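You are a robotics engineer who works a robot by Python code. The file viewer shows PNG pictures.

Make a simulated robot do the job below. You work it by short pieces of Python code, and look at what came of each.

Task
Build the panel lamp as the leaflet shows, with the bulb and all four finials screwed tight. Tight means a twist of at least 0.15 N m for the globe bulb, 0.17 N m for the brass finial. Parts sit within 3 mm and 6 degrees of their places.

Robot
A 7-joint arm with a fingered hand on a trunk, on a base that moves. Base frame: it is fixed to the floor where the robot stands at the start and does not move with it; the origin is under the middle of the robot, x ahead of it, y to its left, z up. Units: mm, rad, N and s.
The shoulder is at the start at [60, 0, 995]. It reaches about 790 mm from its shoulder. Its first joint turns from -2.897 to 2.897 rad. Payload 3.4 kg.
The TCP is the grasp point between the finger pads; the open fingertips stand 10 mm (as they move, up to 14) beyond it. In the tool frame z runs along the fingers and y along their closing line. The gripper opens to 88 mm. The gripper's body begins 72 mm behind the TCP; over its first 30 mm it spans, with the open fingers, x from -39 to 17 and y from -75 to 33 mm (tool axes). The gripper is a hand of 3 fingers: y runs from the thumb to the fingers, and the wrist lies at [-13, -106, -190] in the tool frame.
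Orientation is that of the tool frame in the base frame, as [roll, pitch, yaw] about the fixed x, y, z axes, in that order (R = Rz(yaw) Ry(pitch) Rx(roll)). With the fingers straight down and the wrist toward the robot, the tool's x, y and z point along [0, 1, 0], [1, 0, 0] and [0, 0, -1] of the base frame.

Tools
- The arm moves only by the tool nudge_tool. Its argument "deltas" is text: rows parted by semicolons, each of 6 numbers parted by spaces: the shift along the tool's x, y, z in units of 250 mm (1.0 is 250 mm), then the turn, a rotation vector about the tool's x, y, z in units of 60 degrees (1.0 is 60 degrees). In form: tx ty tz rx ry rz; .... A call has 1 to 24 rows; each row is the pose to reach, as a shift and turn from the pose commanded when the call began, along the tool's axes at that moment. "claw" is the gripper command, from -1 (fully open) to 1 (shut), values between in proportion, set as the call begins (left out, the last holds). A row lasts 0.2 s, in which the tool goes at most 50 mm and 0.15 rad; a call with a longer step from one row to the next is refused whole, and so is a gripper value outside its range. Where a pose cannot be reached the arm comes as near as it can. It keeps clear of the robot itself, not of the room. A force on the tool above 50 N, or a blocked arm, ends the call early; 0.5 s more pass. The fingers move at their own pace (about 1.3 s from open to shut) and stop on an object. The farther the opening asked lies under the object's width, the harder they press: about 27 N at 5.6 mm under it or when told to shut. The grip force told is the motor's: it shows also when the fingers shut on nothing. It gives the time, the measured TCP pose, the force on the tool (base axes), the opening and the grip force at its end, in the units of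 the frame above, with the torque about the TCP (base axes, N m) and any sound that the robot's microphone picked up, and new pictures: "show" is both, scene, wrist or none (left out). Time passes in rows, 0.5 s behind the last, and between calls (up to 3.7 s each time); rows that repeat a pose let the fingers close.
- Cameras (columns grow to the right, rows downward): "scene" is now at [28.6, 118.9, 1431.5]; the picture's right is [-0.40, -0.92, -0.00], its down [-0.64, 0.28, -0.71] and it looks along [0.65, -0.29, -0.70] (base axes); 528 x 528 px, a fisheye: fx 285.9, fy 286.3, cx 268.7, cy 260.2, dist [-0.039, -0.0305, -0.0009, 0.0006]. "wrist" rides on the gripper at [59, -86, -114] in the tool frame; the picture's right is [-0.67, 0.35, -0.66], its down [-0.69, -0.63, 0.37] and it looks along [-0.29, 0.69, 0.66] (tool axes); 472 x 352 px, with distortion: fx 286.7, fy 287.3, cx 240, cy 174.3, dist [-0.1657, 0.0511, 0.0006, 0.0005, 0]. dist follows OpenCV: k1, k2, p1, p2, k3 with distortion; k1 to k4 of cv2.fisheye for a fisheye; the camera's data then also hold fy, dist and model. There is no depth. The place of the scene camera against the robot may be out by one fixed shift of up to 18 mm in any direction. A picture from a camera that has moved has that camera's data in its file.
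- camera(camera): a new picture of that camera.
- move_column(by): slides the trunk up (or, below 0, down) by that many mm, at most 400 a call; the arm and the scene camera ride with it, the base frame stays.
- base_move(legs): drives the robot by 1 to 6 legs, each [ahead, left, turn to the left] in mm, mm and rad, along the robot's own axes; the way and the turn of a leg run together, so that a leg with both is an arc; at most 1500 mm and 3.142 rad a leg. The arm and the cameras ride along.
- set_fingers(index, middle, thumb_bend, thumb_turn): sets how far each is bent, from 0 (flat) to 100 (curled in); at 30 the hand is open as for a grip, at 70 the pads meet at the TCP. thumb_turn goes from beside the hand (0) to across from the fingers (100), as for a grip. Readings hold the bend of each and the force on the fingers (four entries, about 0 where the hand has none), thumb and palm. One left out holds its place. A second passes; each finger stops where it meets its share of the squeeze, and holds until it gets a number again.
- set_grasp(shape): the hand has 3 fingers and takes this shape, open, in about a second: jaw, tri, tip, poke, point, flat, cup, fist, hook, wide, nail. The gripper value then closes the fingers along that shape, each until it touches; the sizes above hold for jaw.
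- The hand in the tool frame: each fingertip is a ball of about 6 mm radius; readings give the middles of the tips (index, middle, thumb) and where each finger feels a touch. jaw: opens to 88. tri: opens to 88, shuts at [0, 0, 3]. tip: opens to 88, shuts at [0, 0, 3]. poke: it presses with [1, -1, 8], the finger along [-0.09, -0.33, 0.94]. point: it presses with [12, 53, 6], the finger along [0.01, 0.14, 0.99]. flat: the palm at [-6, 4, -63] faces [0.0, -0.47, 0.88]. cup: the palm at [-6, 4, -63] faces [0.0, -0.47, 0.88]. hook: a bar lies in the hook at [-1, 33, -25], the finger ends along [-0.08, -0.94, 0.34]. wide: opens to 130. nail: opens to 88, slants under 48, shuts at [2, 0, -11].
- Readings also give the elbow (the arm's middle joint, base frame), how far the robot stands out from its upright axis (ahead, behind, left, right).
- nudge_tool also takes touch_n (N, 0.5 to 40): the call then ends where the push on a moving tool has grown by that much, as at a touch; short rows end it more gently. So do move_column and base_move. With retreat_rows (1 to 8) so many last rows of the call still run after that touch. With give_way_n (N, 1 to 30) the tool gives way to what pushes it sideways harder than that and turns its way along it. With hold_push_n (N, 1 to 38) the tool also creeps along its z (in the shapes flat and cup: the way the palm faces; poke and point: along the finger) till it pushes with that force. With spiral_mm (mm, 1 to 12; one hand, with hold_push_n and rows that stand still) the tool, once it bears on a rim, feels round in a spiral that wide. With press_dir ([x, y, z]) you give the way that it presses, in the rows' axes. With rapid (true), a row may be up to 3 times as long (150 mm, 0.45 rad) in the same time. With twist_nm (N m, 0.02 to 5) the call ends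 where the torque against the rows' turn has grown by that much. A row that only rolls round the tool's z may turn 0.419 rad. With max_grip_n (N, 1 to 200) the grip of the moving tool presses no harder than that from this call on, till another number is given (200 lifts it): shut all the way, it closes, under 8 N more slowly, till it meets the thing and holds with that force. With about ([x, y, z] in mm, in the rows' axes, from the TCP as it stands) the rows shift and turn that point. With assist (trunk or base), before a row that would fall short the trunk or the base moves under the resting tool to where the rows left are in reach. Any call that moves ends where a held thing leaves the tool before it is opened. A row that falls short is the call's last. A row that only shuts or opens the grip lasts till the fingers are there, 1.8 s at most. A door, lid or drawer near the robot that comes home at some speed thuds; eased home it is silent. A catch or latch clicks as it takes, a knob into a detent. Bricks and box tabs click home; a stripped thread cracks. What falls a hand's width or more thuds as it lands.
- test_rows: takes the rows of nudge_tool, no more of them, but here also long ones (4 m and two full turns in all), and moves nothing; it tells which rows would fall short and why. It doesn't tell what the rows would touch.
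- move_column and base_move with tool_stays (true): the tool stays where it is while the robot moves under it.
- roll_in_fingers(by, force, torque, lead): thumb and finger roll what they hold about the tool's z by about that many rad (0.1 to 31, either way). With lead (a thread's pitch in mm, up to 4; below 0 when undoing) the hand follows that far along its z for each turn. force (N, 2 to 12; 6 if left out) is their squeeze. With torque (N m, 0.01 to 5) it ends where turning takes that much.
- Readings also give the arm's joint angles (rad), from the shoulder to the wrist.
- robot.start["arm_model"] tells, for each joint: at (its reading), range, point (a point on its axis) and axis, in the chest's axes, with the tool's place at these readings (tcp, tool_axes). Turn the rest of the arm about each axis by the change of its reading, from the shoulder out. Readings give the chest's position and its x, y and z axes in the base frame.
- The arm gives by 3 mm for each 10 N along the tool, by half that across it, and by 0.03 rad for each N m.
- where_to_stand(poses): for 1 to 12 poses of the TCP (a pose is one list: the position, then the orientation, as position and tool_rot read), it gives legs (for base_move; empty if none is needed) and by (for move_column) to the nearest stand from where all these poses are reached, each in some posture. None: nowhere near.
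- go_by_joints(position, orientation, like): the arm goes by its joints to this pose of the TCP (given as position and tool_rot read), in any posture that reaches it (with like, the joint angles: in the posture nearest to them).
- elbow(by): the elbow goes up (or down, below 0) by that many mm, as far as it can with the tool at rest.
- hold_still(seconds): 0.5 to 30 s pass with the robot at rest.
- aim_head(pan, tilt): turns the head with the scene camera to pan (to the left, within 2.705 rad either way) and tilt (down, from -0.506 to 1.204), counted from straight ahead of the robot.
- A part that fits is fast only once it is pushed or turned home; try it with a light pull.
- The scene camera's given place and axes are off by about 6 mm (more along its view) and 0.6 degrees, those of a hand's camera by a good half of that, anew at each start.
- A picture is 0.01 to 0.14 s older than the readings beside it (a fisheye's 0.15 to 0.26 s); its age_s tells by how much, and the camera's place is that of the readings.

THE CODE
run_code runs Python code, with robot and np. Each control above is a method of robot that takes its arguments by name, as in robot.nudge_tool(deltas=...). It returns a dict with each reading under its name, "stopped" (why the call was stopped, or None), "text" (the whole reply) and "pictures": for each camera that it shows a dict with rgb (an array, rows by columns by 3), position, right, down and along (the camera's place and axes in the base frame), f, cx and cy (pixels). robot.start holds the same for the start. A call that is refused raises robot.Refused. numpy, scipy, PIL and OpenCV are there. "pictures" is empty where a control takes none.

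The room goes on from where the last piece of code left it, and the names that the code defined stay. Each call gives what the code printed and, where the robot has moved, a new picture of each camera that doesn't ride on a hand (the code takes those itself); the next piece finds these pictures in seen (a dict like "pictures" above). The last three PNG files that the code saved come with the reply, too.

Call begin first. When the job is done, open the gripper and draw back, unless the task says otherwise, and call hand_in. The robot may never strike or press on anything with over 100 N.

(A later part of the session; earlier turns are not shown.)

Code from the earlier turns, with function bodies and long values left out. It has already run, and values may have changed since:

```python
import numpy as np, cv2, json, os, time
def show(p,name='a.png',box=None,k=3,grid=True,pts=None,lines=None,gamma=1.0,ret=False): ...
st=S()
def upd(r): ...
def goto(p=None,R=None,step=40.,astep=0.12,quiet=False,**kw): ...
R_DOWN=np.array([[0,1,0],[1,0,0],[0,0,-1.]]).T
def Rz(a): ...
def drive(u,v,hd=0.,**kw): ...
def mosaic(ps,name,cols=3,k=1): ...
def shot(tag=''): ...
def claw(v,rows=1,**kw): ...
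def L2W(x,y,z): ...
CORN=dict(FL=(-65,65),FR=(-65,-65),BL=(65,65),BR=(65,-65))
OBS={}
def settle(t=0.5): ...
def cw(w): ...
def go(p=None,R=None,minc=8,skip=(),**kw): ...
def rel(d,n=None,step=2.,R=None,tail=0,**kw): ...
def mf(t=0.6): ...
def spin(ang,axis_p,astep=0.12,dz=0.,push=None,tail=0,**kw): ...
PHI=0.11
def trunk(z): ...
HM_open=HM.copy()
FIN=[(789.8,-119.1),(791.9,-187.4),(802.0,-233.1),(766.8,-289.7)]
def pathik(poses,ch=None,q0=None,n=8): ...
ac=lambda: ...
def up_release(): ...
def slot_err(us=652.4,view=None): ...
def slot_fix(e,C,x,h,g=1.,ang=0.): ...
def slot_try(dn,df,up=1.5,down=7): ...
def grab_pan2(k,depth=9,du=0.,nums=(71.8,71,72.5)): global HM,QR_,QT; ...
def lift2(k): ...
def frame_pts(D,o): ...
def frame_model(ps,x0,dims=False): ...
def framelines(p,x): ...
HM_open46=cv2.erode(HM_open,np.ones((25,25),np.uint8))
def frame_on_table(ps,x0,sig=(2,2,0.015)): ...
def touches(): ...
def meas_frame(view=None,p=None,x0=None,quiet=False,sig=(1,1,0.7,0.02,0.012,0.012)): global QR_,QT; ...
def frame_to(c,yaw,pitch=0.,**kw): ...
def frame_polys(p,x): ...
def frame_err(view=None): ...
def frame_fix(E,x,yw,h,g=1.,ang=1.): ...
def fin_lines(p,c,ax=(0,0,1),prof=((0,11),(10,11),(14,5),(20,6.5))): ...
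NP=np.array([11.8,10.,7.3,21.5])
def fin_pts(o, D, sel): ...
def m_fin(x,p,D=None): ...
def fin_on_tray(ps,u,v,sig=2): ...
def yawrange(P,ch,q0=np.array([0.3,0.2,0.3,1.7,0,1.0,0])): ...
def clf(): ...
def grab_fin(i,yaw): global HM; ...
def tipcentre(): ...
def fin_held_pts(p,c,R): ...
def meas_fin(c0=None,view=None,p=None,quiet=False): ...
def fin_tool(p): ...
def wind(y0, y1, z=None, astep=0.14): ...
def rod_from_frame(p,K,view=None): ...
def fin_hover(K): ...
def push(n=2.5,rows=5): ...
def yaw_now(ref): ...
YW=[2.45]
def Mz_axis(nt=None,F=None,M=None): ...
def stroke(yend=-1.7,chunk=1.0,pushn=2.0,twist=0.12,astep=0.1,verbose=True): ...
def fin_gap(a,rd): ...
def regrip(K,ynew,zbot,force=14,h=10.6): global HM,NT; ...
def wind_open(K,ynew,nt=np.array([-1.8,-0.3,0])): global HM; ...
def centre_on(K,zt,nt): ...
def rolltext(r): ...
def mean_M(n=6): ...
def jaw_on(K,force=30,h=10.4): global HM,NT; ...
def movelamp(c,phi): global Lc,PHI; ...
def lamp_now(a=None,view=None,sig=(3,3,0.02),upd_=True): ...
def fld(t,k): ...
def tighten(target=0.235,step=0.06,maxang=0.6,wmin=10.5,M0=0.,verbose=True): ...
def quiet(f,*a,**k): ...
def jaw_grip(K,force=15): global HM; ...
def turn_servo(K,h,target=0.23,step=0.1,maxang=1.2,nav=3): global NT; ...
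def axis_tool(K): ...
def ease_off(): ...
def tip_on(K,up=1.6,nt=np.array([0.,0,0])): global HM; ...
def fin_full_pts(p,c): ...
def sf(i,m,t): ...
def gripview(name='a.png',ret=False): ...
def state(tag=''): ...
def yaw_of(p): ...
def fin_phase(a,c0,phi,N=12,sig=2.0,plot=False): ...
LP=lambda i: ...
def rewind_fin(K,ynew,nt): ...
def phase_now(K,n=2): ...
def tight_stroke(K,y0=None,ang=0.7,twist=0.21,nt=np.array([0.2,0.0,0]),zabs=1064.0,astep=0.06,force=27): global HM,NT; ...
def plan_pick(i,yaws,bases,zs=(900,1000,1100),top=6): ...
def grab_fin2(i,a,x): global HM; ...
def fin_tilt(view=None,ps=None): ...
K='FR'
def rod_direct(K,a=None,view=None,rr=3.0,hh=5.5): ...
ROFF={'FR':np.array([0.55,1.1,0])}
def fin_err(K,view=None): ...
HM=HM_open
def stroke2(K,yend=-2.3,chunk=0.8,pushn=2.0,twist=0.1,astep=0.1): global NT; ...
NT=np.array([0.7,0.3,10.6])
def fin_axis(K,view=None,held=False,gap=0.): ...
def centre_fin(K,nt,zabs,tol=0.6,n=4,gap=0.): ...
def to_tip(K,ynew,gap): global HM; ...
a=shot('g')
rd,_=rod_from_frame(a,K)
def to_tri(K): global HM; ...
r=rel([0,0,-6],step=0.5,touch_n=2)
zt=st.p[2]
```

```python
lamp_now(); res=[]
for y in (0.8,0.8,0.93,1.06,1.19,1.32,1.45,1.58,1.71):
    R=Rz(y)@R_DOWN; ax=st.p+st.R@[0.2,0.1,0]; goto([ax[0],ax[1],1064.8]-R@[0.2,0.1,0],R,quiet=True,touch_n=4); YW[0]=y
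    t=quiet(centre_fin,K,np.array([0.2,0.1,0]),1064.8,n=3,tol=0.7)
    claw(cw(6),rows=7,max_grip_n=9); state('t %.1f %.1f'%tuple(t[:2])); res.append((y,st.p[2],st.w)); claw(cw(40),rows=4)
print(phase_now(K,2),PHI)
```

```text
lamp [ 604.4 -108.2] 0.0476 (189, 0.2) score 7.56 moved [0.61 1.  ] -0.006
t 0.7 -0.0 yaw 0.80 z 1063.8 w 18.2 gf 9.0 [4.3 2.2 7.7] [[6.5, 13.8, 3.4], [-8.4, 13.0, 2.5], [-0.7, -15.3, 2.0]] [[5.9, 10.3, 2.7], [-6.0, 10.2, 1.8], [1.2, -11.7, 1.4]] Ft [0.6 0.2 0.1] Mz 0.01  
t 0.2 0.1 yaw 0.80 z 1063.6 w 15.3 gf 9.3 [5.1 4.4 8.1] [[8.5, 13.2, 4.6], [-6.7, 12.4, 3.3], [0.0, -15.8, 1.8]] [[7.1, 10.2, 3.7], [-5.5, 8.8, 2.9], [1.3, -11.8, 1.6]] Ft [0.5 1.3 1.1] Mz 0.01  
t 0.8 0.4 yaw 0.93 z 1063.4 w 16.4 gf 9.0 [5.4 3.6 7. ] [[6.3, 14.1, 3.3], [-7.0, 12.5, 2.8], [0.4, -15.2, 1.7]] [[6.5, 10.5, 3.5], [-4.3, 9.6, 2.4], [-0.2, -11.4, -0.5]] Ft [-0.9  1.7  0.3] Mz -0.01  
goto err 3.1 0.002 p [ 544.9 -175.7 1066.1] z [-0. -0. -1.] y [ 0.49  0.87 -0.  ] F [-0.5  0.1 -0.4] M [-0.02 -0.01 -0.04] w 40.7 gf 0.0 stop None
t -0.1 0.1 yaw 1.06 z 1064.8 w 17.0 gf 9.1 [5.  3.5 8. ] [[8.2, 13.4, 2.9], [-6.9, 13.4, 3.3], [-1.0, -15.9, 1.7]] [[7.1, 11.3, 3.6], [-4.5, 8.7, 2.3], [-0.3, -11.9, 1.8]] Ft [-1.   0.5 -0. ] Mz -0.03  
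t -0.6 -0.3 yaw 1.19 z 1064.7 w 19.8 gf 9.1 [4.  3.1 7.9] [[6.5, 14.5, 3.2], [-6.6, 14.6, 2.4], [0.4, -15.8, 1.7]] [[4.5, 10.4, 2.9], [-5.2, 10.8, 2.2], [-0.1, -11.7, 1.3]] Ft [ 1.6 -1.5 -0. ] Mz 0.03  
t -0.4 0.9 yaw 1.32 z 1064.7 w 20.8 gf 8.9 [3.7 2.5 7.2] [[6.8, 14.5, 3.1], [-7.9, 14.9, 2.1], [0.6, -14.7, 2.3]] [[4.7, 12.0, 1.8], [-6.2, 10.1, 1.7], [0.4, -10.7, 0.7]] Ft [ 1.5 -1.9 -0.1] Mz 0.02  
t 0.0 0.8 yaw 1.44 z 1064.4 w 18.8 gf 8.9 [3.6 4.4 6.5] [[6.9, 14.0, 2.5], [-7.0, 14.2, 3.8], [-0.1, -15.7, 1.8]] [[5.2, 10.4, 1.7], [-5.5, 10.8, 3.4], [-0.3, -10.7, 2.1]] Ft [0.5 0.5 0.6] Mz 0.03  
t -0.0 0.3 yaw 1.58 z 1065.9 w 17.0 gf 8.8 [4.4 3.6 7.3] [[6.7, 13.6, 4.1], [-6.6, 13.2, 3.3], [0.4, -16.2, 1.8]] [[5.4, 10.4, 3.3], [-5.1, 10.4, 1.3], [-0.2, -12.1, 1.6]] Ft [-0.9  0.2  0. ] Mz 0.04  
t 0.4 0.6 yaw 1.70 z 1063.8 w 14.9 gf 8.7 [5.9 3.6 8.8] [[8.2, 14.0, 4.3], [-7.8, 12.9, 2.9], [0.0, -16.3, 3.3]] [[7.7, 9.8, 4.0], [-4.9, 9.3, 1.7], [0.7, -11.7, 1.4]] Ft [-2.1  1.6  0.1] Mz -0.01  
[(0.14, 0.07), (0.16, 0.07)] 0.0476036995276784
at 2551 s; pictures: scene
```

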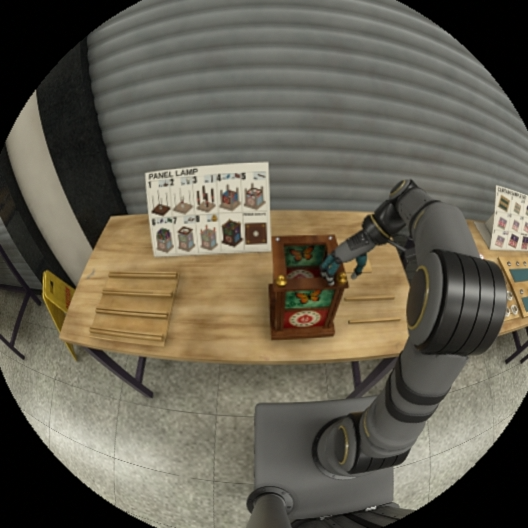

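```python
def tight_stroke(K,y0=None,ang=0.4,twist=0.21,nt=np.array([0.2,0.2,0]),zabs=1064.5,astep=0.06,force=27):
    global NT,HM
    HM=HM_open46
    if y0 is not None:
        tf,tc,npt,info=fin_axis(K); ax=st.p+st.R@np.r_[(0.7*tc+0.3*tf)[:2] if np.linalg.norm(tc-tf)<3.5 else tf[:2],0]; ys=yaw_now(YW[0]); n=max(1,int(np.ceil(abs(y0-ys)/0.9)))
        for i in range(1,n+1):
            R=Rz(ys+(y0-ys)*i/n)@R_DOWN; r=goto([ax[0],ax[1],max(zabs+1.5,min(st.p[2],1072))]-R@nt,R,step=5,astep=0.14,quiet=True,touch_n=4)
            if r.get('stopped'): raise RuntimeError('touched while winding')
        YW[0]=yaw_now(y0)
    t=quiet(centre_fin,K,nt,zabs,n=5); ph=phase_now(K,2); print('centred',t)
    claw(cw(9),rows=6,max_grip_n=15); state(); tf,tc,_,info=fin_axis(K,held=True); print('   ',tf,tc)
    if st.w<15.5 or np.hypot(*st.F[:2])>4.2 or abs(tc[0]-nt[0]-0.4)>1.6:
        claw(cw(42),rows=5); print('BAD GRIP, opened'); return None
    claw(cw(6),rows=3,max_grip_n=force); state(); tf,tc,_,_=fin_axis(K,held=True); print('   ',tf,tc)
    if st.w<12.6 or st.r['gripper_force']<23 or np.hypot(*st.F[:2])>4.2:
        claw(cw(42),rows=5); print('BAD GRIP, opened'); return None
    NT=np.array([tc[0],tc[1],0]); r=spin(-ang,st.p+st.R@NT,astep=astep,twist_nm=twist); YW[0]=yaw_now(YW[0]-ang/2); state('END'); print('   turned %.2f'%r['turned'],r.get('stopped'),[l for l in r['text'].split('\n') if l.startswith(('mean','moment','sound'))])
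    claw(cw(42),rows=5); lamp_now(); print('phase',ph,'->',phase_now(K,2),fin_axis(K)[1]); return r
r=tight_stroke(K,y0=1.3)
```

```text
centred [ 0.19  0.06 11.5 ]
 yaw 1.31 z 1063.5 w 16.7 gf 10.5 [5.4 4.4 9.9] [[7.8, 13.2, 4.0], [-7.0, 12.8, 3.5], [1.0, -15.9, 1.9]] [[6.6, 10.0, 3.8], [-5.0, 10.1, 3.0], [0.2, -12.2, 1.1]] Ft [ 1.   0.3 -0.7] Mz -0.03  
    [ 0.11  0.04 10.7 ] [ 0.8   0.07 10.7 ]
 yaw 1.31 z 1063.7 w 13.5 gf 18.4 [10.2  9.3 17.7] [[7.3, 11.4, 4.2], [-7.0, 12.8, 3.5], [0.9, -14.4, 1.6]] [[4.4, 10.7, 3.7], [-6.1, 10.0, 3.0], [0.2, -12.1, 0.8]] Ft [ 2.  -0.5  0.6] Mz -0.01  
    [-0.35 -0.21 10.9 ] [ 0.37 -0.06 10.9 ]
BAD GRIP, opened
at 2559 s; pictures: scene
```

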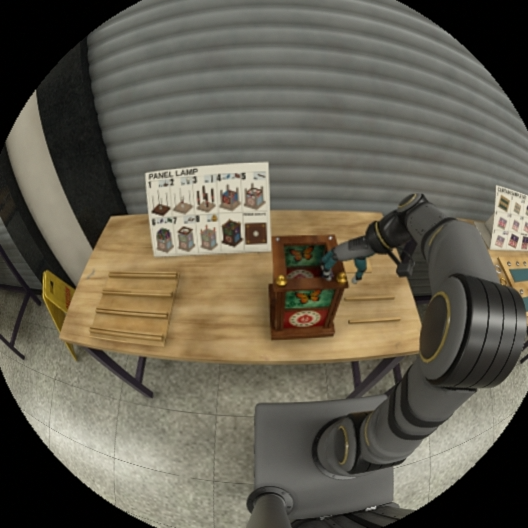

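```python
t=quiet(centre_fin,K,np.array([0.2,0.2,0]),1064.6,n=4); print(t)
claw(cw(24),rows=4,max_grip_n=200); state('24')
for w_ in (15,12,9):
    claw(cw(w_),rows=3); state('%d'%w_); upd(robot.hold_still(seconds=0.5)); state('  ')
    if np.hypot(*st.F[:2])>4: break
print(fin_axis(K,held=True))
```

```text
[ 0.11  0.54 12.4 ]
24 yaw 1.31 z 1065.2 w 25.2 gf 0.1 [0.1 0.  0. ] [[7.9, 18.1, 2.9], [-6.6, 18.5, 3.3], [-0.1, -18.6, 2.0]]  Ft [ 0.   0.4 -0.7] Mz -0.02  
15 yaw 1.31 z 1064.8 w 16.9 gf 6.3 [3.8 4.5 8.4] [[7.5, 14.2, 3.3], [-7.4, 13.3, 3.7], [-0.1, -15.5, 1.2]] [[5.2, 10.6, 2.4], [-5.7, 10.7, 3.5], [-0.1, -12.3, 0.5]] Ft [-0.3 -1.5  0.8] Mz -0.01  
   yaw 1.31 z 1064.7 w 17.6 gf 12.4 [ 4.7  5.  10.1] [[7.5, 14.2, 3.3], [-7.4, 13.3, 3.7], [-0.1, -15.5, 1.2]] [[5.9, 11.9, 2.5], [-5.9, 10.8, 2.7], [0.6, -10.8, 0.9]] Ft [ 0.  -1.3  0.1] Mz -0.03  
12 yaw 1.31 z 1064.9 w 14.9 gf 9.0 [ 5.2  6.3 10.3] [[8.0, 13.4, 3.1], [-7.4, 13.3, 3.7], [-0.4, -15.3, 3.1]] [[5.9, 10.7, 2.2], [-5.6, 10.1, 2.9], [0.1, -11.7, 1.9]] Ft [ 0.3 -1.2  0.6] Mz -0.03  
   yaw 1.31 z 1064.7 w 15.1 gf 13.5 [ 6.6  6.8 12.7] [[7.0, 13.1, 2.8], [-8.2, 13.7, 2.3], [-0.4, -15.3, 3.1]] [[5.4, 10.4, 3.4], [-6.6, 10.4, 2.4], [0.1, -11.2, 2.6]] Ft [ 0.4 -0.7  0.7] Mz -0.01  
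9 yaw 1.30 z 1064.1 w 13.1 gf 17.0 [10.  11.  19.7] [[8.0, 13.8, 2.7], [-8.2, 13.7, 2.3], [0.4, -14.3, 1.1]] [[5.7, 11.0, 2.7], [-5.2, 10.3, 4.3], [0.1, -10.6, 1.5]] Ft [ 1.6 -0.6 -0.5] Mz -0.02  
   yaw 1.30 z 1064.1 w 13.5 gf 17.8 [ 9.1  9.1 16.5] [[8.0, 13.8, 2.7], [-6.1, 12.3, 3.4], [-0.5, -14.9, 3.1]] [[5.7, 11.2, 2.8], [-4.8, 10.0, 3.3], [-0.2, -12.0, 1.5]] Ft [ 3.  -1.3  0.5] Mz -0.04  
(array([ 0.02,  0.49, 11.3 ]), array([ 0.67,  0.53, 11.3 ]), 93, (52, 0.18))
at 2567 s; pictures: scene
```

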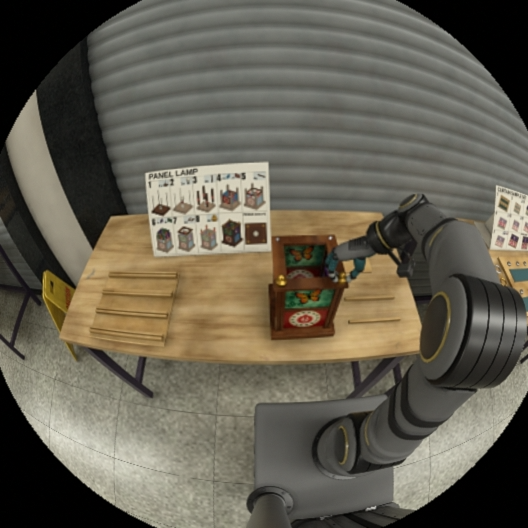

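```python
claw(cw(6),rows=3); state('6'); tf,tc,_,_=fin_axis(K,held=True); print(tf,tc)
if st.w>10.5 and np.hypot(*st.F[:2])<4.3:
    NT=np.array([tc[0],tc[1],0]); r=spin(-0.4,st.p+st.R@NT,astep=0.06,twist_nm=0.21); YW[0]=yaw_now(YW[0]-0.2); state('END'); print(r['turned'],r.get('stopped'))
claw(cw(42),rows=5); lamp_now(); print(phase_now(K,2),fin_axis(K))
```

```text
6 yaw 1.30 z 1063.9 w 13.4 gf 26.7 [11.6 12.  25.4] [[8.0, 13.8, 2.7], [-9.5, 13.3, 2.9], [0.4, -13.7, 1.8]] [[5.1, 10.3, 2.4], [-5.8, 11.4, 6.2], [0.1, -11.5, 1.4]] Ft [ 2.  -1.8  0.6] Mz -0.01  
[-0.35  1.04 11.1 ] [ 0.27  0.9  11.1 ]
END yaw 0.91 z 1062.8 w 11.5 gf 23.8 [16.9 11.6 24.2] [[8.6, 11.5, 3.0], [-9.5, 13.3, 2.9], [-5.4, -14.2, 2.5]] [[7.4, 8.5, 2.6], [-6.2, 10.0, 4.6], [-3.9, -10.6, 1.2]] Ft [ 2.4 -2.7  1. ] Mz 0.16  
-0.39499276598973043 None
lamp [ 605.98 -106.95] 0.0466 (175, 0.18) score 7.28 moved [1.58 1.25] -0.001
[(0.06, 0.06), (0.06, 0.07)] (array([-0.84,  0.46, 14.6 ]), array([-0.63,  0.73, 14.6 ]), 90, (74, 0.21))
at 2573 s; pictures: scene
```

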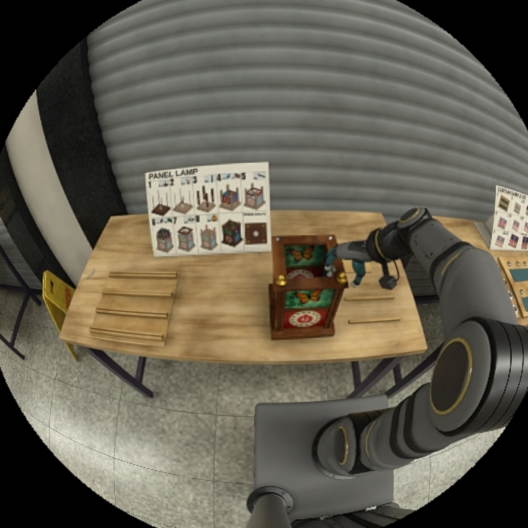

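```python
def tight_stroke(K,y0=None,ang=0.5,twist=0.21,nt=np.array([0.2,0.2,0]),zabs=1064.5,astep=0.06,wlast=6):
    global NT,HM
    HM=HM_open46
    if y0 is not None:
        tf,tc,npt,info=fin_axis(K); ax=st.p+st.R@np.r_[(0.7*tc+0.3*tf)[:2] if np.linalg.norm(tc-tf)<3.5 else tf[:2],0]; ys=yaw_now(YW[0]); n=max(1,int(np.ceil(abs(y0-ys)/0.9)))
        for i in range(1,n+1):
            R=Rz(ys+(y0-ys)*i/n)@R_DOWN; r=goto([ax[0],ax[1],max(zabs+1.5,min(st.p[2],1072))]-R@nt,R,step=5,astep=0.14,quiet=True,touch_n=4)
            if r.get('stopped'): raise RuntimeError('touched while winding')
        YW[0]=yaw_now(y0)
    t=quiet(centre_fin,K,nt,zabs,n=5); ph=phase_now(K,2); print('centred',t)
    claw(cw(24),rows=3,max_grip_n=200); claw(cw(13),rows=3); state('13'); tf,tc,_,info=fin_axis(K,held=True); print('   ',tf,tc)
    if st.w<13.8 or np.hypot(*st.F[:2])>4.0 or abs(tc[0]-nt[0]-0.4)>1.6:
        claw(cw(42),rows=5); print('BAD GRIP, opened'); return None
    claw(cw(wlast),rows=3); state('6'); tf,tc,_,_=fin_axis(K,held=True); print('   ',tf,tc)
    if st.w<12.2 or np.hypot(*st.F[:2])>4.2:
        claw(cw(42),rows=5); print('BAD GRIP, opened'); return None
    NT=np.array([tc[0],tc[1],0]); r=spin(-ang,st.p+st.R@NT,astep=astep,twist_nm=twist); YW[0]=yaw_now(YW[0]-ang/2); state('END'); print('   turned %.2f'%r['turned'],r.get('stopped'),[l for l in r['text'].split('\n') if l.startswith(('mean','moment','sound'))],fin_axis(K,held=True)[1])
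    claw(cw(42),rows=5); lamp_now(); print('phase',ph,'->',phase_now(K,2),fin_axis(K)[1]); return r
r=tight_stroke(K,y0=1.2,ang=0.52)
```

```text
centred [ 0.7   0.09 11.6 ]
13 yaw 1.20 z 1063.6 w 15.2 gf 9.5 [ 6.6  6.6 13.1] [[8.2, 13.9, 3.0], [-7.2, 12.7, 3.9], [-0.3, -15.0, 1.8]] [[5.4, 11.2, 3.5], [-5.1, 10.9, 3.4], [0.1, -11.3, 1.0]] Ft [-0.3 -1.1 -0. ] Mz 0.00  
    [-0.35  0.52 10.8 ] [ 0.69  0.65 10.8 ]
6 yaw 1.20 z 1063.5 w 13.8 gf 27.1 [11.4 12.6 25. ] [[8.1, 12.9, 3.6], [-8.5, 12.7, 2.7], [-0.1, -13.9, 2.3]] [[6.3, 9.8, 3.4], [-5.2, 10.7, 6.8], [-0.5, -10.4, 1.3]] Ft [ 0.4 -1.8  0.5] Mz 0.00  
    [-0.76  0.44 10.7 ] [ 0.19  1.22 10.7 ]
END yaw 0.69 z 1063.3 w 12.1 gf 24.6 [15.7 13.4 25.2] [[8.7, 11.3, 2.6], [-6.0, 13.8, 3.9], [-0.8, -13.9, 2.7]] [[6.9, 10.9, 3.4], [-4.5, 12.5, 6.2], [-0.4, -10.8, 0.5]] Ft [ 1.3 -0.5 -0.8] Mz 0.21  
   turned -0.51 None ['moment: [0.07, -0.11, 0.21]'] [-0.2  -0.08 10.5 ]
lamp [ 604.4  -108.59] 0.0447 (204, 0.23) score 7.71 moved [-1.59 -1.64] -0.002
phase [(0.13, 0.06), (0.13, 0.05)] -> [(0.42, 0.07), (0.39, 0.04)] [-0.06 -0.19 11.1 ]
at 2585 s; pictures: scene
```

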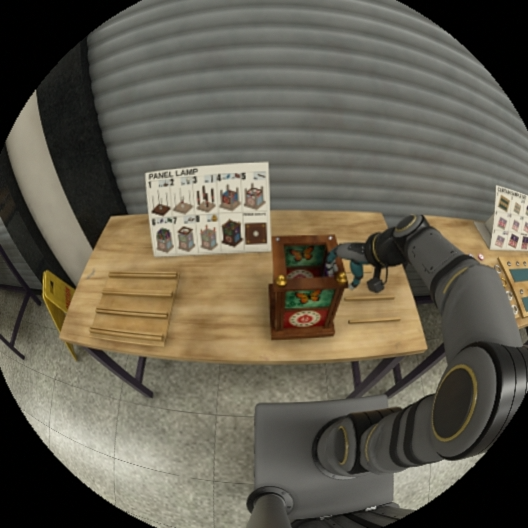

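```python
r=tight_stroke(K,y0=1.0,ang=0.48,zabs=1065.3)
```

```text
centred [-0.06  0.36 12.5 ]
13 yaw 1.00 z 1062.0 w 17.3 gf 18.5 [ 7.3  5.7 16.1] [[7.7, 12.5, 2.8], [-7.2, 13.3, 2.0], [0.1, -14.5, 2.3]] [[6.3, 11.8, 1.6], [-6.0, 10.7, 3.5], [-0.2, -11.0, 0.8]] Ft [ 1.  -2.8  0.3] Mz 0.00  
    [-0.06 -0.39  9.2 ] [ 1.06 -0.19  9.2 ]
6 yaw 1.00 z 1061.9 w 15.2 gf 27.1 [14.3 12.4 26. ] [[6.7, 12.5, 3.1], [-7.2, 13.3, 2.0], [0.1, -14.5, 2.3]] [[5.2, 10.9, 3.5], [-5.0, 11.8, 5.2], [0.0, -10.9, 0.8]] Ft [ 1.1 -2.1  0.4] Mz -0.02  
    [-0.31 -0.6   9.1 ] [ 0.77 -0.23  9.1 ]
END yaw 0.53 z 1063.5 w 13.2 gf 26.5 [15.1  8.2 26.8] [[5.2, 12.8, 2.9], [-8.3, 10.3, 2.1], [-3.1, -14.0, 2.4]] [[4.2, 10.4, 2.7], [-5.7, 8.6, 3.9], [-2.1, -10.9, 2.3]] Ft [-1.7 -2.5 -0. ] Mz 0.17  
   turned -0.47 None ['moment: [0.08, -0.1, 0.17]'] [ 2.45 -0.72 10.7 ]
lamp [ 604.21 -108.26] 0.0458 (217, 0.14) score 7.79 moved [-0.18  0.33] 0.001
phase [(0.46, 0.03), (0.46, 0.04)] -> [(0.38, 0.04), (0.04, 0.0)] [ 0.39 -0.53 12.6 ]
at 2596 s; pictures: scene
```

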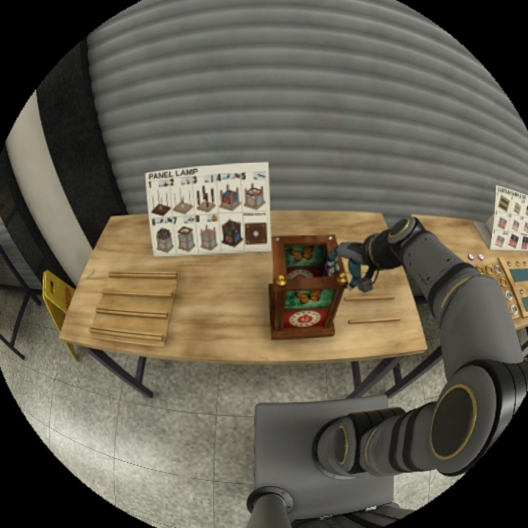

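```python
r=tight_stroke(K,y0=1.2,ang=0.56,zabs=1065.0,astep=0.08,nt=np.array([-0.3,0.3,0]),wlast=5)
```

```text
centred [ 0.11 -0.03 12.1 ]
13 yaw 1.19 z 1066.0 w 16.5 gf 11.2 [ 5.7  6.  12.2] [[8.3, 14.0, 2.9], [-7.8, 14.0, 3.0], [1.3, -15.2, 2.1]] [[6.5, 11.0, 1.7], [-6.0, 10.9, 1.5], [-0.6, -11.0, 2.3]] Ft [ 0.1 -2.5 -0.1] Mz -0.03  
    [-1.04  1.49 13.2 ] [-0.09  1.77 13.2 ]
6 yaw 1.19 z 1065.0 w 14.8 gf 27.2 [14.4 14.1 25.2] [[6.1, 13.4, 2.8], [-7.5, 13.2, 1.7], [-0.4, -13.9, 2.0]] [[4.4, 10.9, 1.7], [-5.0, 10.7, 2.7], [-0.2, -10.4, 2.6]] Ft [ 1.2 -1.2 -1.1] Mz -0.05  
    [-1.73 -0.89 12.2 ] [-0.17  0.56 12.2 ]
END yaw 0.64 z 1063.2 w 13.1 gf 27.0 [19.5 13.1 24.9] [[9.1, 11.6, 3.0], [-10.5, 13.2, 3.2], [-1.6, -12.7, 2.3]] [[6.8, 10.3, 1.5], [-7.1, 10.6, 4.9], [-1.6, -10.1, -0.7]] Ft [ 0.2 -3.3  0.9] Mz 0.16  
   turned -0.55 None ['moment: [0.04, -0.12, 0.16]'] [-0.53  0.93 10.4 ]
lamp [ 604.59 -107.97] 0.0403 (205, 0.19) score 7.77 moved [0.38 0.29] -0.005
phase [(0.39, 0.06), (0.37, 0.06)] -> [(0.27, 0.05), (0.24, 0.05)] [ 0.04 -0.15 13.6 ]
at 2606 s; pictures: scene
```

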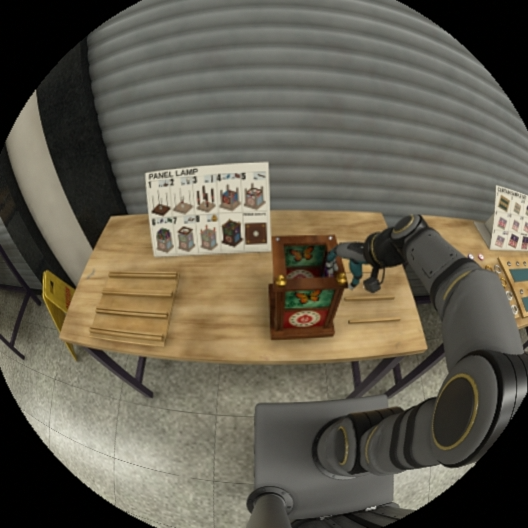

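```python
def tight_stroke(K,y0=None,ang=0.8,target=0.21,nt=np.array([-0.3,0.3,0]),zabs=1065.0,astep=0.08,wlast=5):
    global NT,HM
    HM=HM_open46
    if y0 is not None:
        tf,tc,npt,info=fin_axis(K); ax=st.p+st.R@np.r_[(0.7*tc+0.3*tf)[:2] if np.linalg.norm(tc-tf)<3.5 else tf[:2],0]; ys=yaw_now(YW[0]); n=max(1,int(np.ceil(abs(y0-ys)/0.9)))
        for i in range(1,n+1):
            R=Rz(ys+(y0-ys)*i/n)@R_DOWN; r=goto([ax[0],ax[1],max(zabs+1.5,min(st.p[2],1072))]-R@nt,R,step=5,astep=0.14,quiet=True,touch_n=4)
            if r.get('stopped'): raise RuntimeError('touched while winding')
        YW[0]=yaw_now(y0)
    t=quiet(centre_fin,K,nt,zabs,n=5); ph=phase_now(K,3); print('centred',t)
    claw(cw(24),rows=3,max_grip_n=200); claw(cw(13),rows=3); state('13'); tf,tc,_,info=fin_axis(K,held=True); print('   ',tf,tc)
    if st.w<13.8 or np.hypot(*st.F[:2])>4.0 or abs(tc[0]-nt[0]-0.4)>1.4:
        claw(cw(42),rows=5); print('BAD GRIP, opened'); return None
    claw(cw(wlast),rows=3); Ms=[st.M[2]]
    for i in range(3): upd(robot.hold_still(seconds=0.5)); Ms.append(st.M[2])
    M0=float(np.mean(Ms)); state('hard M0 %.3f'%M0); tf,tc,_,_=fin_axis(K,held=True); print('   ',tf,tc)
    if st.w<12.2 or np.hypot(*st.F[:2])>4.2 or abs(tc[0]-nt[0]-0.4)>1.5:
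        claw(cw(42),rows=5); print('BAD GRIP, opened'); return None
    NT=np.array([tc[0],tc[1],0]); r=spin(-ang,st.p+st.R@NT,astep=astep,twist_nm=float(target-np.clip(M0,-0.05,0.02))); YW[0]=yaw_now(YW[0]-ang/2); state('END'); print('   turned %.2f'%r['turned'],r.get('stopped'),[l for l in r['text'].split('\n') if l.startswith(('mean','moment','sound'))],fin_axis(K,held=True)[1])
    claw(cw(42),rows=5); lamp_now(sig=(5,5,0.04)); print('phase',ph,'->',phase_now(K,3),fin_axis(K)[1]); return r
r=tight_stroke(K,y0=1.2,ang=0.8)
```

```text
centred [-0.09  0.32 11.1 ]
13 yaw 1.20 z 1063.4 w 15.9 gf 7.9 [ 5.5  3.7 11.8] [[7.8, 14.1, 3.1], [-8.0, 13.0, 2.9], [-0.1, -14.5, 1.6]] [[5.9, 10.9, 2.2], [-6.0, 10.5, 1.9], [0.7, -10.4, 2.5]] Ft [-0.5 -3.5  0.1] Mz 0.01  
    [-0.02  0.52 10.6 ] [ 0.82  0.68 10.6 ]
hard M0 0.032 yaw 1.20 z 1063.8 w 13.3 gf 27.5 [14.7 10.7 27.2] [[7.1, 13.4, 3.5], [-8.4, 12.4, 3.8], [-0.8, -14.9, 2.3]] [[6.3, 10.1, 2.7], [-5.3, 8.8, 4.1], [-0.9, -10.9, 1.3]] Ft [-0.1 -2.7  0.5] Mz 0.08  
    [ 0.19  0.7  11.  ] [ 1.01  0.85 11.  ]
END yaw 0.79 z 1063.7 w 12.5 gf 27.1 [18.1 10.3 30.1] [[8.0, 11.3, 2.9], [-7.0, 13.6, 4.1], [-3.2, -14.0, 1.6]] [[6.1, 10.5, 3.1], [-4.8, 9.4, 3.0], [-2.0, -12.0, 2.4]] Ft [-1.1 -2.5 -0.7] Mz 0.26 stopped in row 6: the torque grew by the amount asked; the commanded pose is now the measu 
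   turned -0.41 stopped in row 6: the torque grew by the amount asked; the commanded pose is now the measured one ['moment: [0.01, 0.0, 0.26]'] [ 0.76 -0.24 10.9 ]
lamp [ 605.49 -108.32] 0.0411 (188, 0.19) score 7.53 moved [ 0.9  -0.35] 0.001
phase [(0.35, 0.06), (0.34, 0.04), (0.34, 0.05)] -> [(0.14, 0.05), (0.13, 0.06), (0.12, 0.07)] [-0.36 -0.3  10.4 ]
at 2622 s; pictures: scene
```

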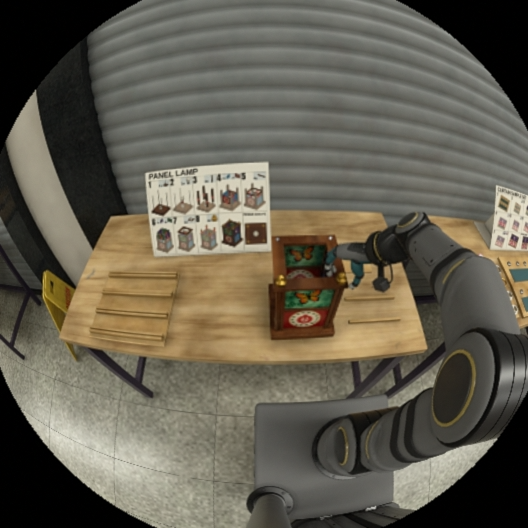

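```python
rel([0,0,40],step=5,touch_n=4); go(st.p+[0,0,45],Rz(1.1)@R_DOWN,quiet=True,minc=-5); YW[0]=1.1; claw(cw(36),rows=2,max_grip_n=15)
plan_pick(1,(1.0,1.15,1.3),[(255,-165),(190,-280),(190,-330)],zs=(950,1000,1050,1100))
```

```text
yaw 1.0 hand (14, 'pin1', 6)
      (255, -165, 1000) (45, 'frameR') 0.86 484 [ 0.62  0.67  0.45  1.61  0.5   0.77 -1.61]
      (255, -165, 1050) (52, 'frameB') 0.95 467 [ 0.65  0.8   0.5   1.61  0.45  0.67 -1.66]
yaw 1.15 hand (13, 'fin0', 3)
      (255, -165, 1000) (50, 'frameB') 0.75 499 [ 0.61  0.72  0.46  1.52  0.44  0.89 -1.69]
      (255, -165, 1050) (56, 'frameB') 0.88 482 [ 0.63  0.84  0.49  1.52  0.4   0.79 -1.73]
yaw 1.3 hand (11, 'fin0', 3)
      (255, -165, 1050) (60, 'frameB') 0.76 497 [ 0.61  0.9   0.49  1.43  0.34  0.92 -1.8 ]
      (255, -165, 1100) (66, 'frameB') 0.88 485 [ 0.63  1.03  0.52  1.4   0.27  0.84 -1.82]
at 2626 s; pictures: scene
```

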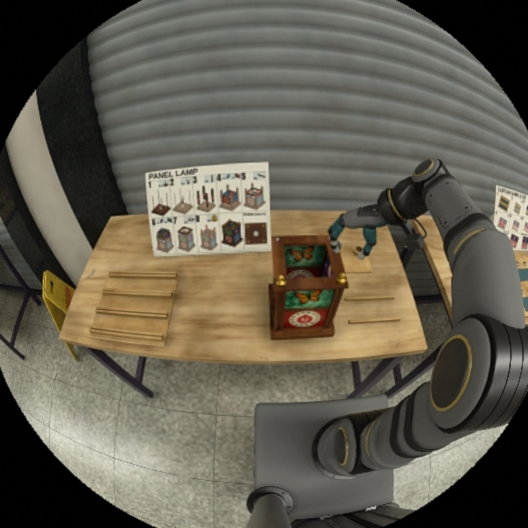

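```python
drive(252,-165); u,v=FIN[1]; R=Rz(1.1)@R_DOWN
go([u,v,1135],R,quiet=True); go([u,v,1070],R,quiet=True); trunk(1030); print(ac(),st.q,pathik([(np.array([u,v,840.]),R)]))
go([u,v,960],R,quiet=True,minc=6); print(ac(),st.q)
go([u,v,885],R,quiet=True,minc=6,touch_n=5); settle(); print(ac(),st.q); HM=HM_open46; a=shot('fin'); x,info=fin_on_tray([a],u,v); print(x,info)
show(a,'a.png',k=2.2,lines=fin_lines(a,x,prof=((0,NP[0]),(NP[1],NP[0]))))
```

```text
base [ 253.   -165.45    0.01] None
(94, 'mfinFR') [ 0.08  0.48 -0.3   1.18  0.79  1.44 -1.51] (array([ 0.13,  0.73, -0.21,  1.54,  0.97,  0.99, -1.97]), np.float64(0.0), (29, 'frameR'), 459)
(83, 'mfinFR') [ 0.09  0.54 -0.25  1.44  0.83  1.19 -1.73]
(49, 'frameB') [ 0.1   0.65 -0.24  1.52  0.92  1.07 -1.88]
[ 792.23 -186.79  828.95] (40, 0.16)
at 2637 s; pictures: scene, a.png
```

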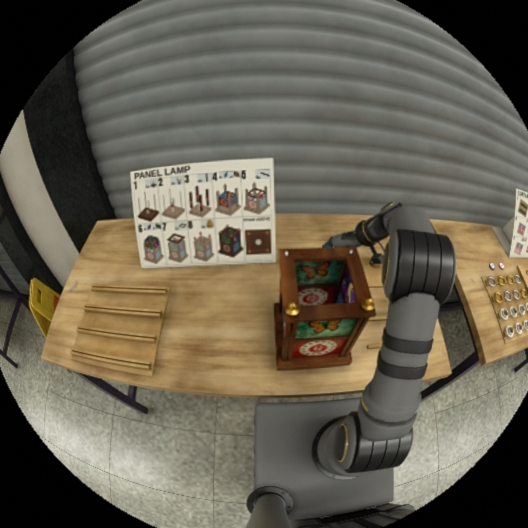

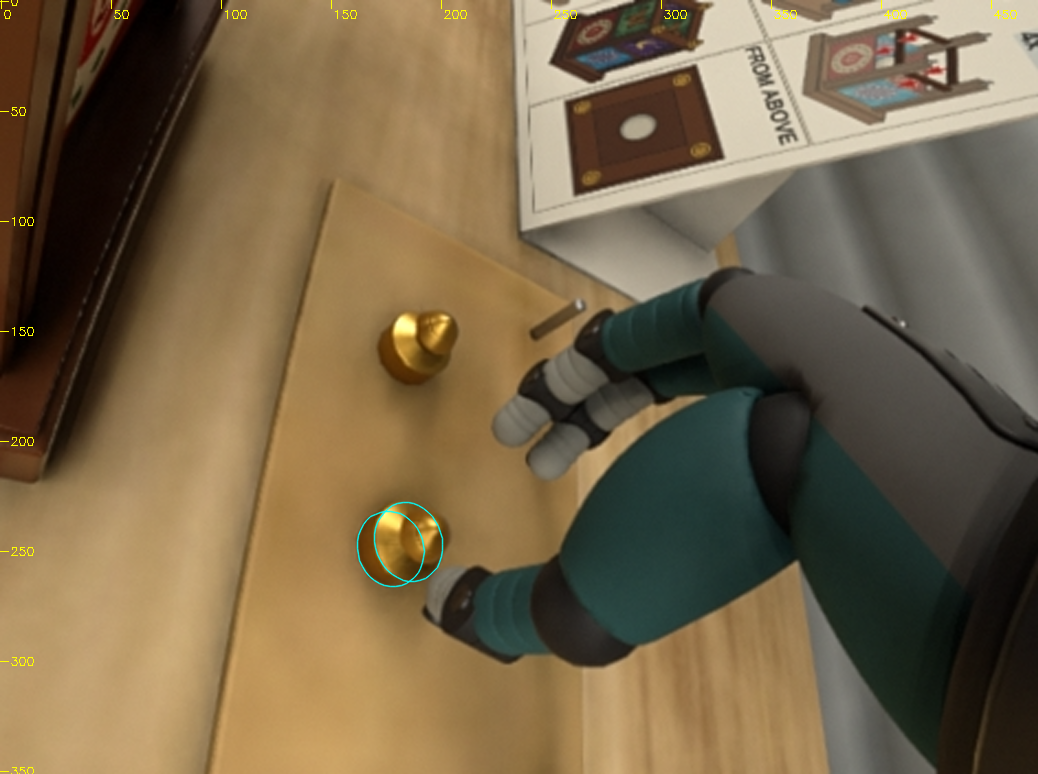

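```python
a,x2=grab_fin2(1,a,x); print(ac()); p_,c=meas_fin(x2,p=a)
r=rel([0,0,40],step=4,touch_n=4); state(); meas_fin()
go([u,v,1070],R,quiet=True,minc=4); trunk(1110); go([u,v,1135],R,quiet=True); state(); meas_fin(); fin_tilt(view='a.png')
K='BR'; rod=L2W(*CORN[K],0); print(rod, yawrange(rod+[0,0,1065],(253,-165,1110)))
```

```text
[ 792.78 -187.61  828.95] (14, 0.14)
 p [ 792.7 -186.9  837.8] z [-0.  0. -1.] y [0.45 0.89 0.  ] F [0.4 0.1 0.4] M [-0.04  0.02 -0.01] w 37.6 gf 0.1 stop stopped in row 16: the force on the tool changed by as much as was asked; the commanded pose now lies on the row's line, as far along as the tool got
['touch: [[10.9, 24.6, 10.3], -, [3.0, -27.7, 10.1]]']
 yaw 1.10 z 838.1 w 19.5 gf 9.8 [4.5 4.5 7.9] [[7.3, 14.1, 3.0], [-8.1, 14.1, 3.1], [-1.1, -14.9, 2.0]] [[3.9, 11.0, 2.6], [-4.1, 11.3, 2.2], [-0.5, -10.9, 1.6]] Ft [-0.  -0.4 -0.6] Mz 0.00  
(28, 'frameR')
finial [ 792.78 -186.52  828.95] in tool [-0.15  0.38  9.24] (55, 0.25) tips say (array([-0.4 ,  0.61]), np.float64(15.529577471927539))
 yaw 1.10 z 879.0 w 19.5 gf 9.9 [4.4 4.3 7.8] [[7.3, 14.1, 3.0], [-8.1, 14.1, 3.1], [-1.1, -14.9, 2.0]] [[5.2, 10.4, 2.9], [-5.0, 10.7, 2.5], [0.3, -10.2, 1.0]] Ft [ 0.4 -0.3  0.9] Mz -0.01  
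finial [ 793.32 -186.52  870.13] in tool [-0.17  0.62  9.22] (60, 0.25) tips say (array([-0.4 ,  0.61]), np.float64(15.529577471927539))
 yaw 1.10 z 1135.0 w 19.9 gf 10.9 [5.6 4.8 8.1] [[7.3, 14.1, 3.0], [-8.1, 14.1, 3.1], [-1.1, -14.9, 2.0]] [[3.5, 11.4, 3.0], [-5.0, 11.0, 1.7], [-0.2, -10.4, 0.7]] Ft [-1.  -0.1  0.5] Mz 0.01  
finial [ 791.49 -188.73 1126.36] in tool [-0.5   0.49  9.23] (62, 0.34) tips say (array([-0.4 ,  0.61]), np.float64(15.529577471927539))
shift [-0.09 -0.03 -0.15] tilt about tool x,y [ 0.02 -0.05] (64, 0.13)
[ 673.11 -170.6     0.  ] [(2.8, array([ 0.02,  0.52, -0.05,  1.37,  0.19,  1.88, -2.88])), (-2.7, array([ 2.22, -0.89,  1.82,  1.44,  0.37,  1.89,  2.26]))]
at 2653 s; pictures: scene, a.png
```

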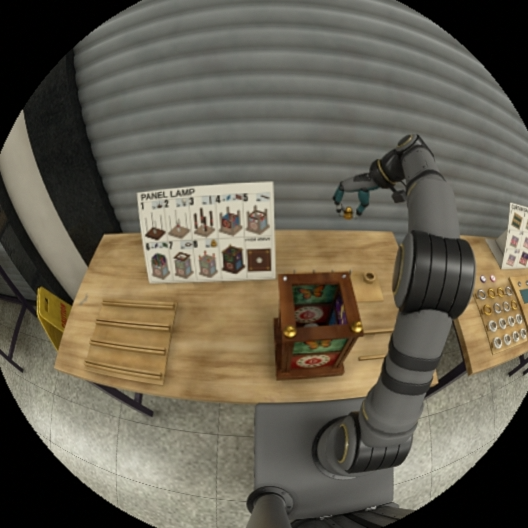

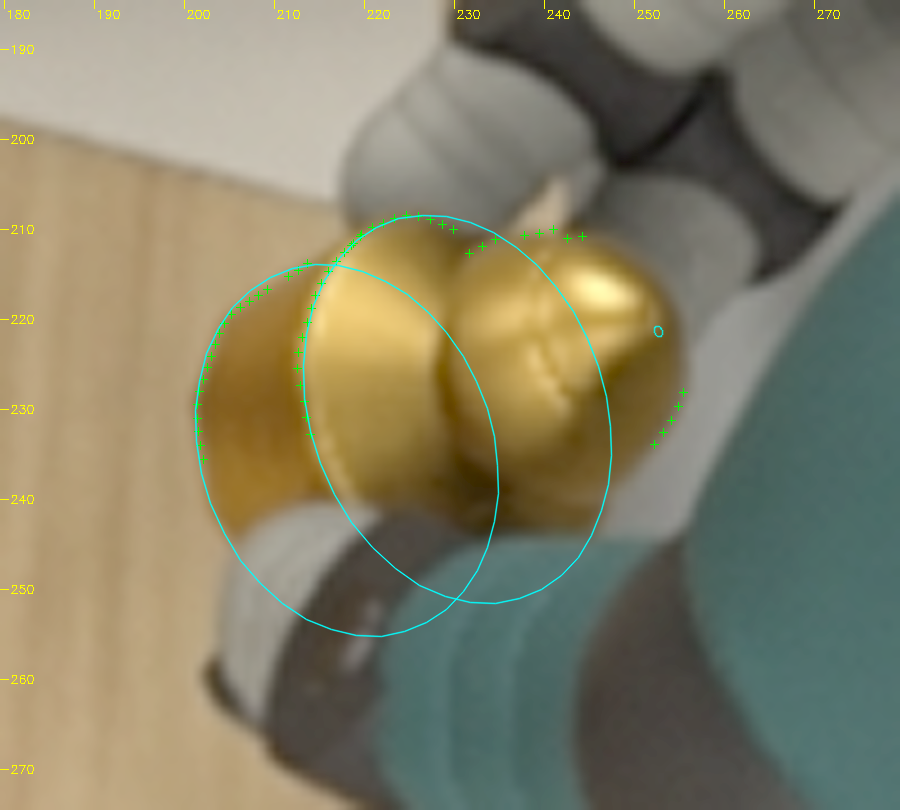

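```python
NT=fin_tool(meas_fin(quiet=True)[0]); R=Rz(1.1)@R_DOWN; HM=HM_open
go(rod+[0,0,1115]-R@[NT[0],NT[1],0],R,quiet=True); settle(); lamp_now(); rod=L2W(*CORN[K],0); print(ac())
go(rod+[0,0,1091]-R@[NT[0],NT[1],0],R,quiet=True,minc=-50); settle(); ims=[]; ds=[]; d,im=rod_direct(K); ims.append(im); ds.append(d)
wind(1.1,1.8); settle(); d,im=rod_direct(K); ims.append(im); ds.append(d); lamp_now()
wind(1.8,2.5); YW[0]=2.5; settle(); d,im=rod_direct(K); ims.append(im); ds.append(d); state(); print(st.q,ac())
mosaic(ims,'b.png',cols=3); a=shot('v'); show(a,'a.png',k=2,gamma=0.7,lines=framelines(a,np.r_[L2W(0,0,1053),PHI,0,0]))
```

```text
lamp [ 603.87 -108.04] 0.0412 (270, 0.23) score 8.47 moved [-1.62  0.28] 0.000
(159, 'frameF')
frame says [ 672.88 -169.93 1052.91] 160 direct - frame [0.81 0.66] (30, 0.18)
frame says [ 672.01 -169.27 1053.14] 146 direct - frame [0.89 0.78] (33, 0.16)
lamp [ 604.37 -106.91] 0.0400 (297, 0.18) score 7.23 moved [0.5  1.13] -0.001
frame says [ 673.44 -170.42 1054.69] 115 direct - frame [-1.37  0.74] (32, 0.26)
 yaw 2.50 z 1091.7 w 18.6 gf 13.9 [ 6.7  7.4 11.3] [[6.7, 13.9, 3.6], [-7.1, 13.8, 3.4], [0.0, -13.8, 1.3]] [[5.1, 11.2, 1.8], [-5.7, 11.5, 3.1], [-0.3, -11.0, 1.9]] Ft [-0.1  0.2  0.4] Mz -0.01  
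[ 0.05  0.47 -0.12  1.36  0.35  1.89 -2.65] (138, 'mfinFR')
at 2660 s; pictures: scene, b.png, a.png
```

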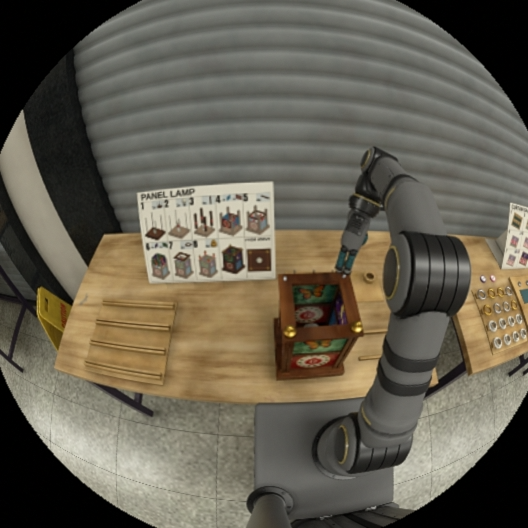

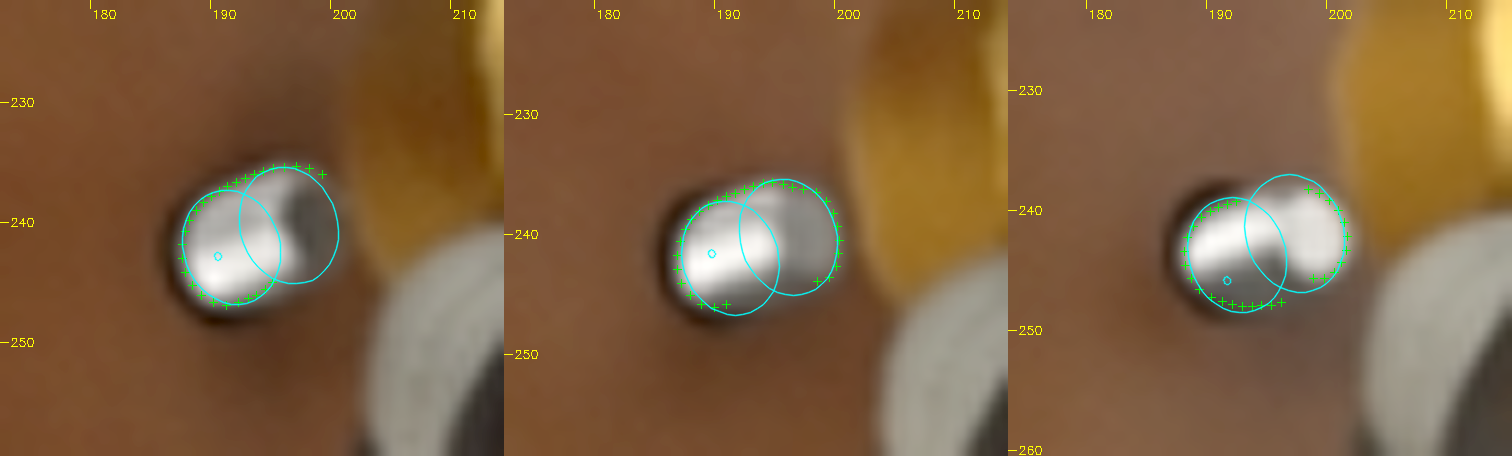

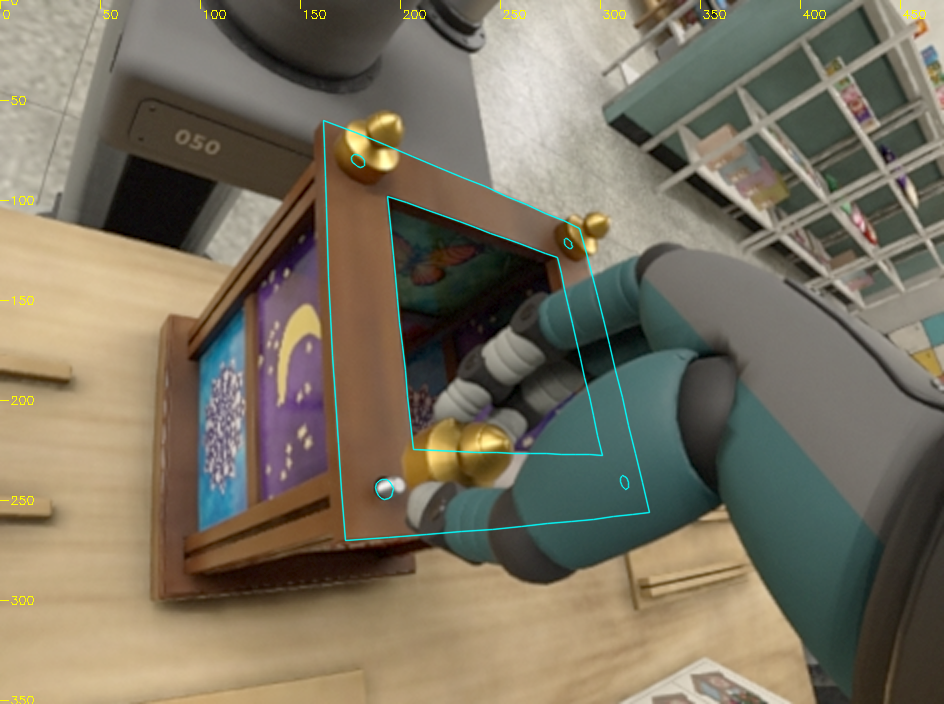

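```python
ROFF['BR']=np.array([0.85,0.72,0]); wind(2.5,1.8); YW[0]=1.8; settle(); lamp_now()
e,rd=fin_hover(K); NT=fin_tool(meas_fin(quiet=True)[0]); z0=st.p[2]
r=rel([0,0,-2],step=0.5,touch_n=3); push(2.5,6); state(); e,rd=fin_err(K); push(3,5); state(); e,rd=fin_err(K,view='a.png'); print(mf())
```

```text
lamp [ 604.48 -107.89] 0.0394 (304, 0.26) score 7.41 moved [ 0.11 -0.98] -0.001
   in tool [-0.3   0.53  9.15] tips [-0.11  0.89] err [-0.69 -1.85 29.78] 159 z 1090.8999999999999
   in tool [-0.45 -0.32  9.15] tips [-0.11  0.89] err [ 0.76 -0.76 12.73] 146 z 1074.8999999999999
   in tool [-0.07  0.4   9.21] tips [-0.11  0.89] err [0.04 0.37 8.77] 144 z 1070.7999999999997
 yaw 1.81 z 1067.5 w 17.8 gf 13.8 [ 6.3  6.9 12.4] [[7.0, 14.0, 3.7], [-6.9, 12.8, 2.0], [-1.3, -15.4, 2.4]] [[3.9, 10.5, 2.8], [-4.2, 10.7, 3.1], [0.1, -10.6, 1.0]] Ft [ 1.1 -1.6  1.3] Mz -0.01  
   in tool [ 0.04 -0.41  9.21] tips [ 1.23 -0.24] err [-1.15 -1.18  4.84] 137 z 1067.4999999999998
 yaw 1.81 z 1065.7 w 18.4 gf 13.9 [ 6.9  7.6 12.9] [[7.0, 14.0, 3.7], [-6.9, 12.8, 2.0], [-1.3, -15.4, 2.4]] [[5.0, 11.2, 2.3], [-4.4, 10.7, 4.4], [-0.5, -10.7, 1.7]] Ft [ 1.8 -1.6 -2.6] Mz -0.02  
   in tool [-0.25  0.08  9.11] tips [ 1.23 -0.24] err [-1.01 -0.86  4.2 ] 133 z 1065.6999999999998
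[-0.49 -1.88  3.49]
at 2670 s; pictures: scene, a.png
```

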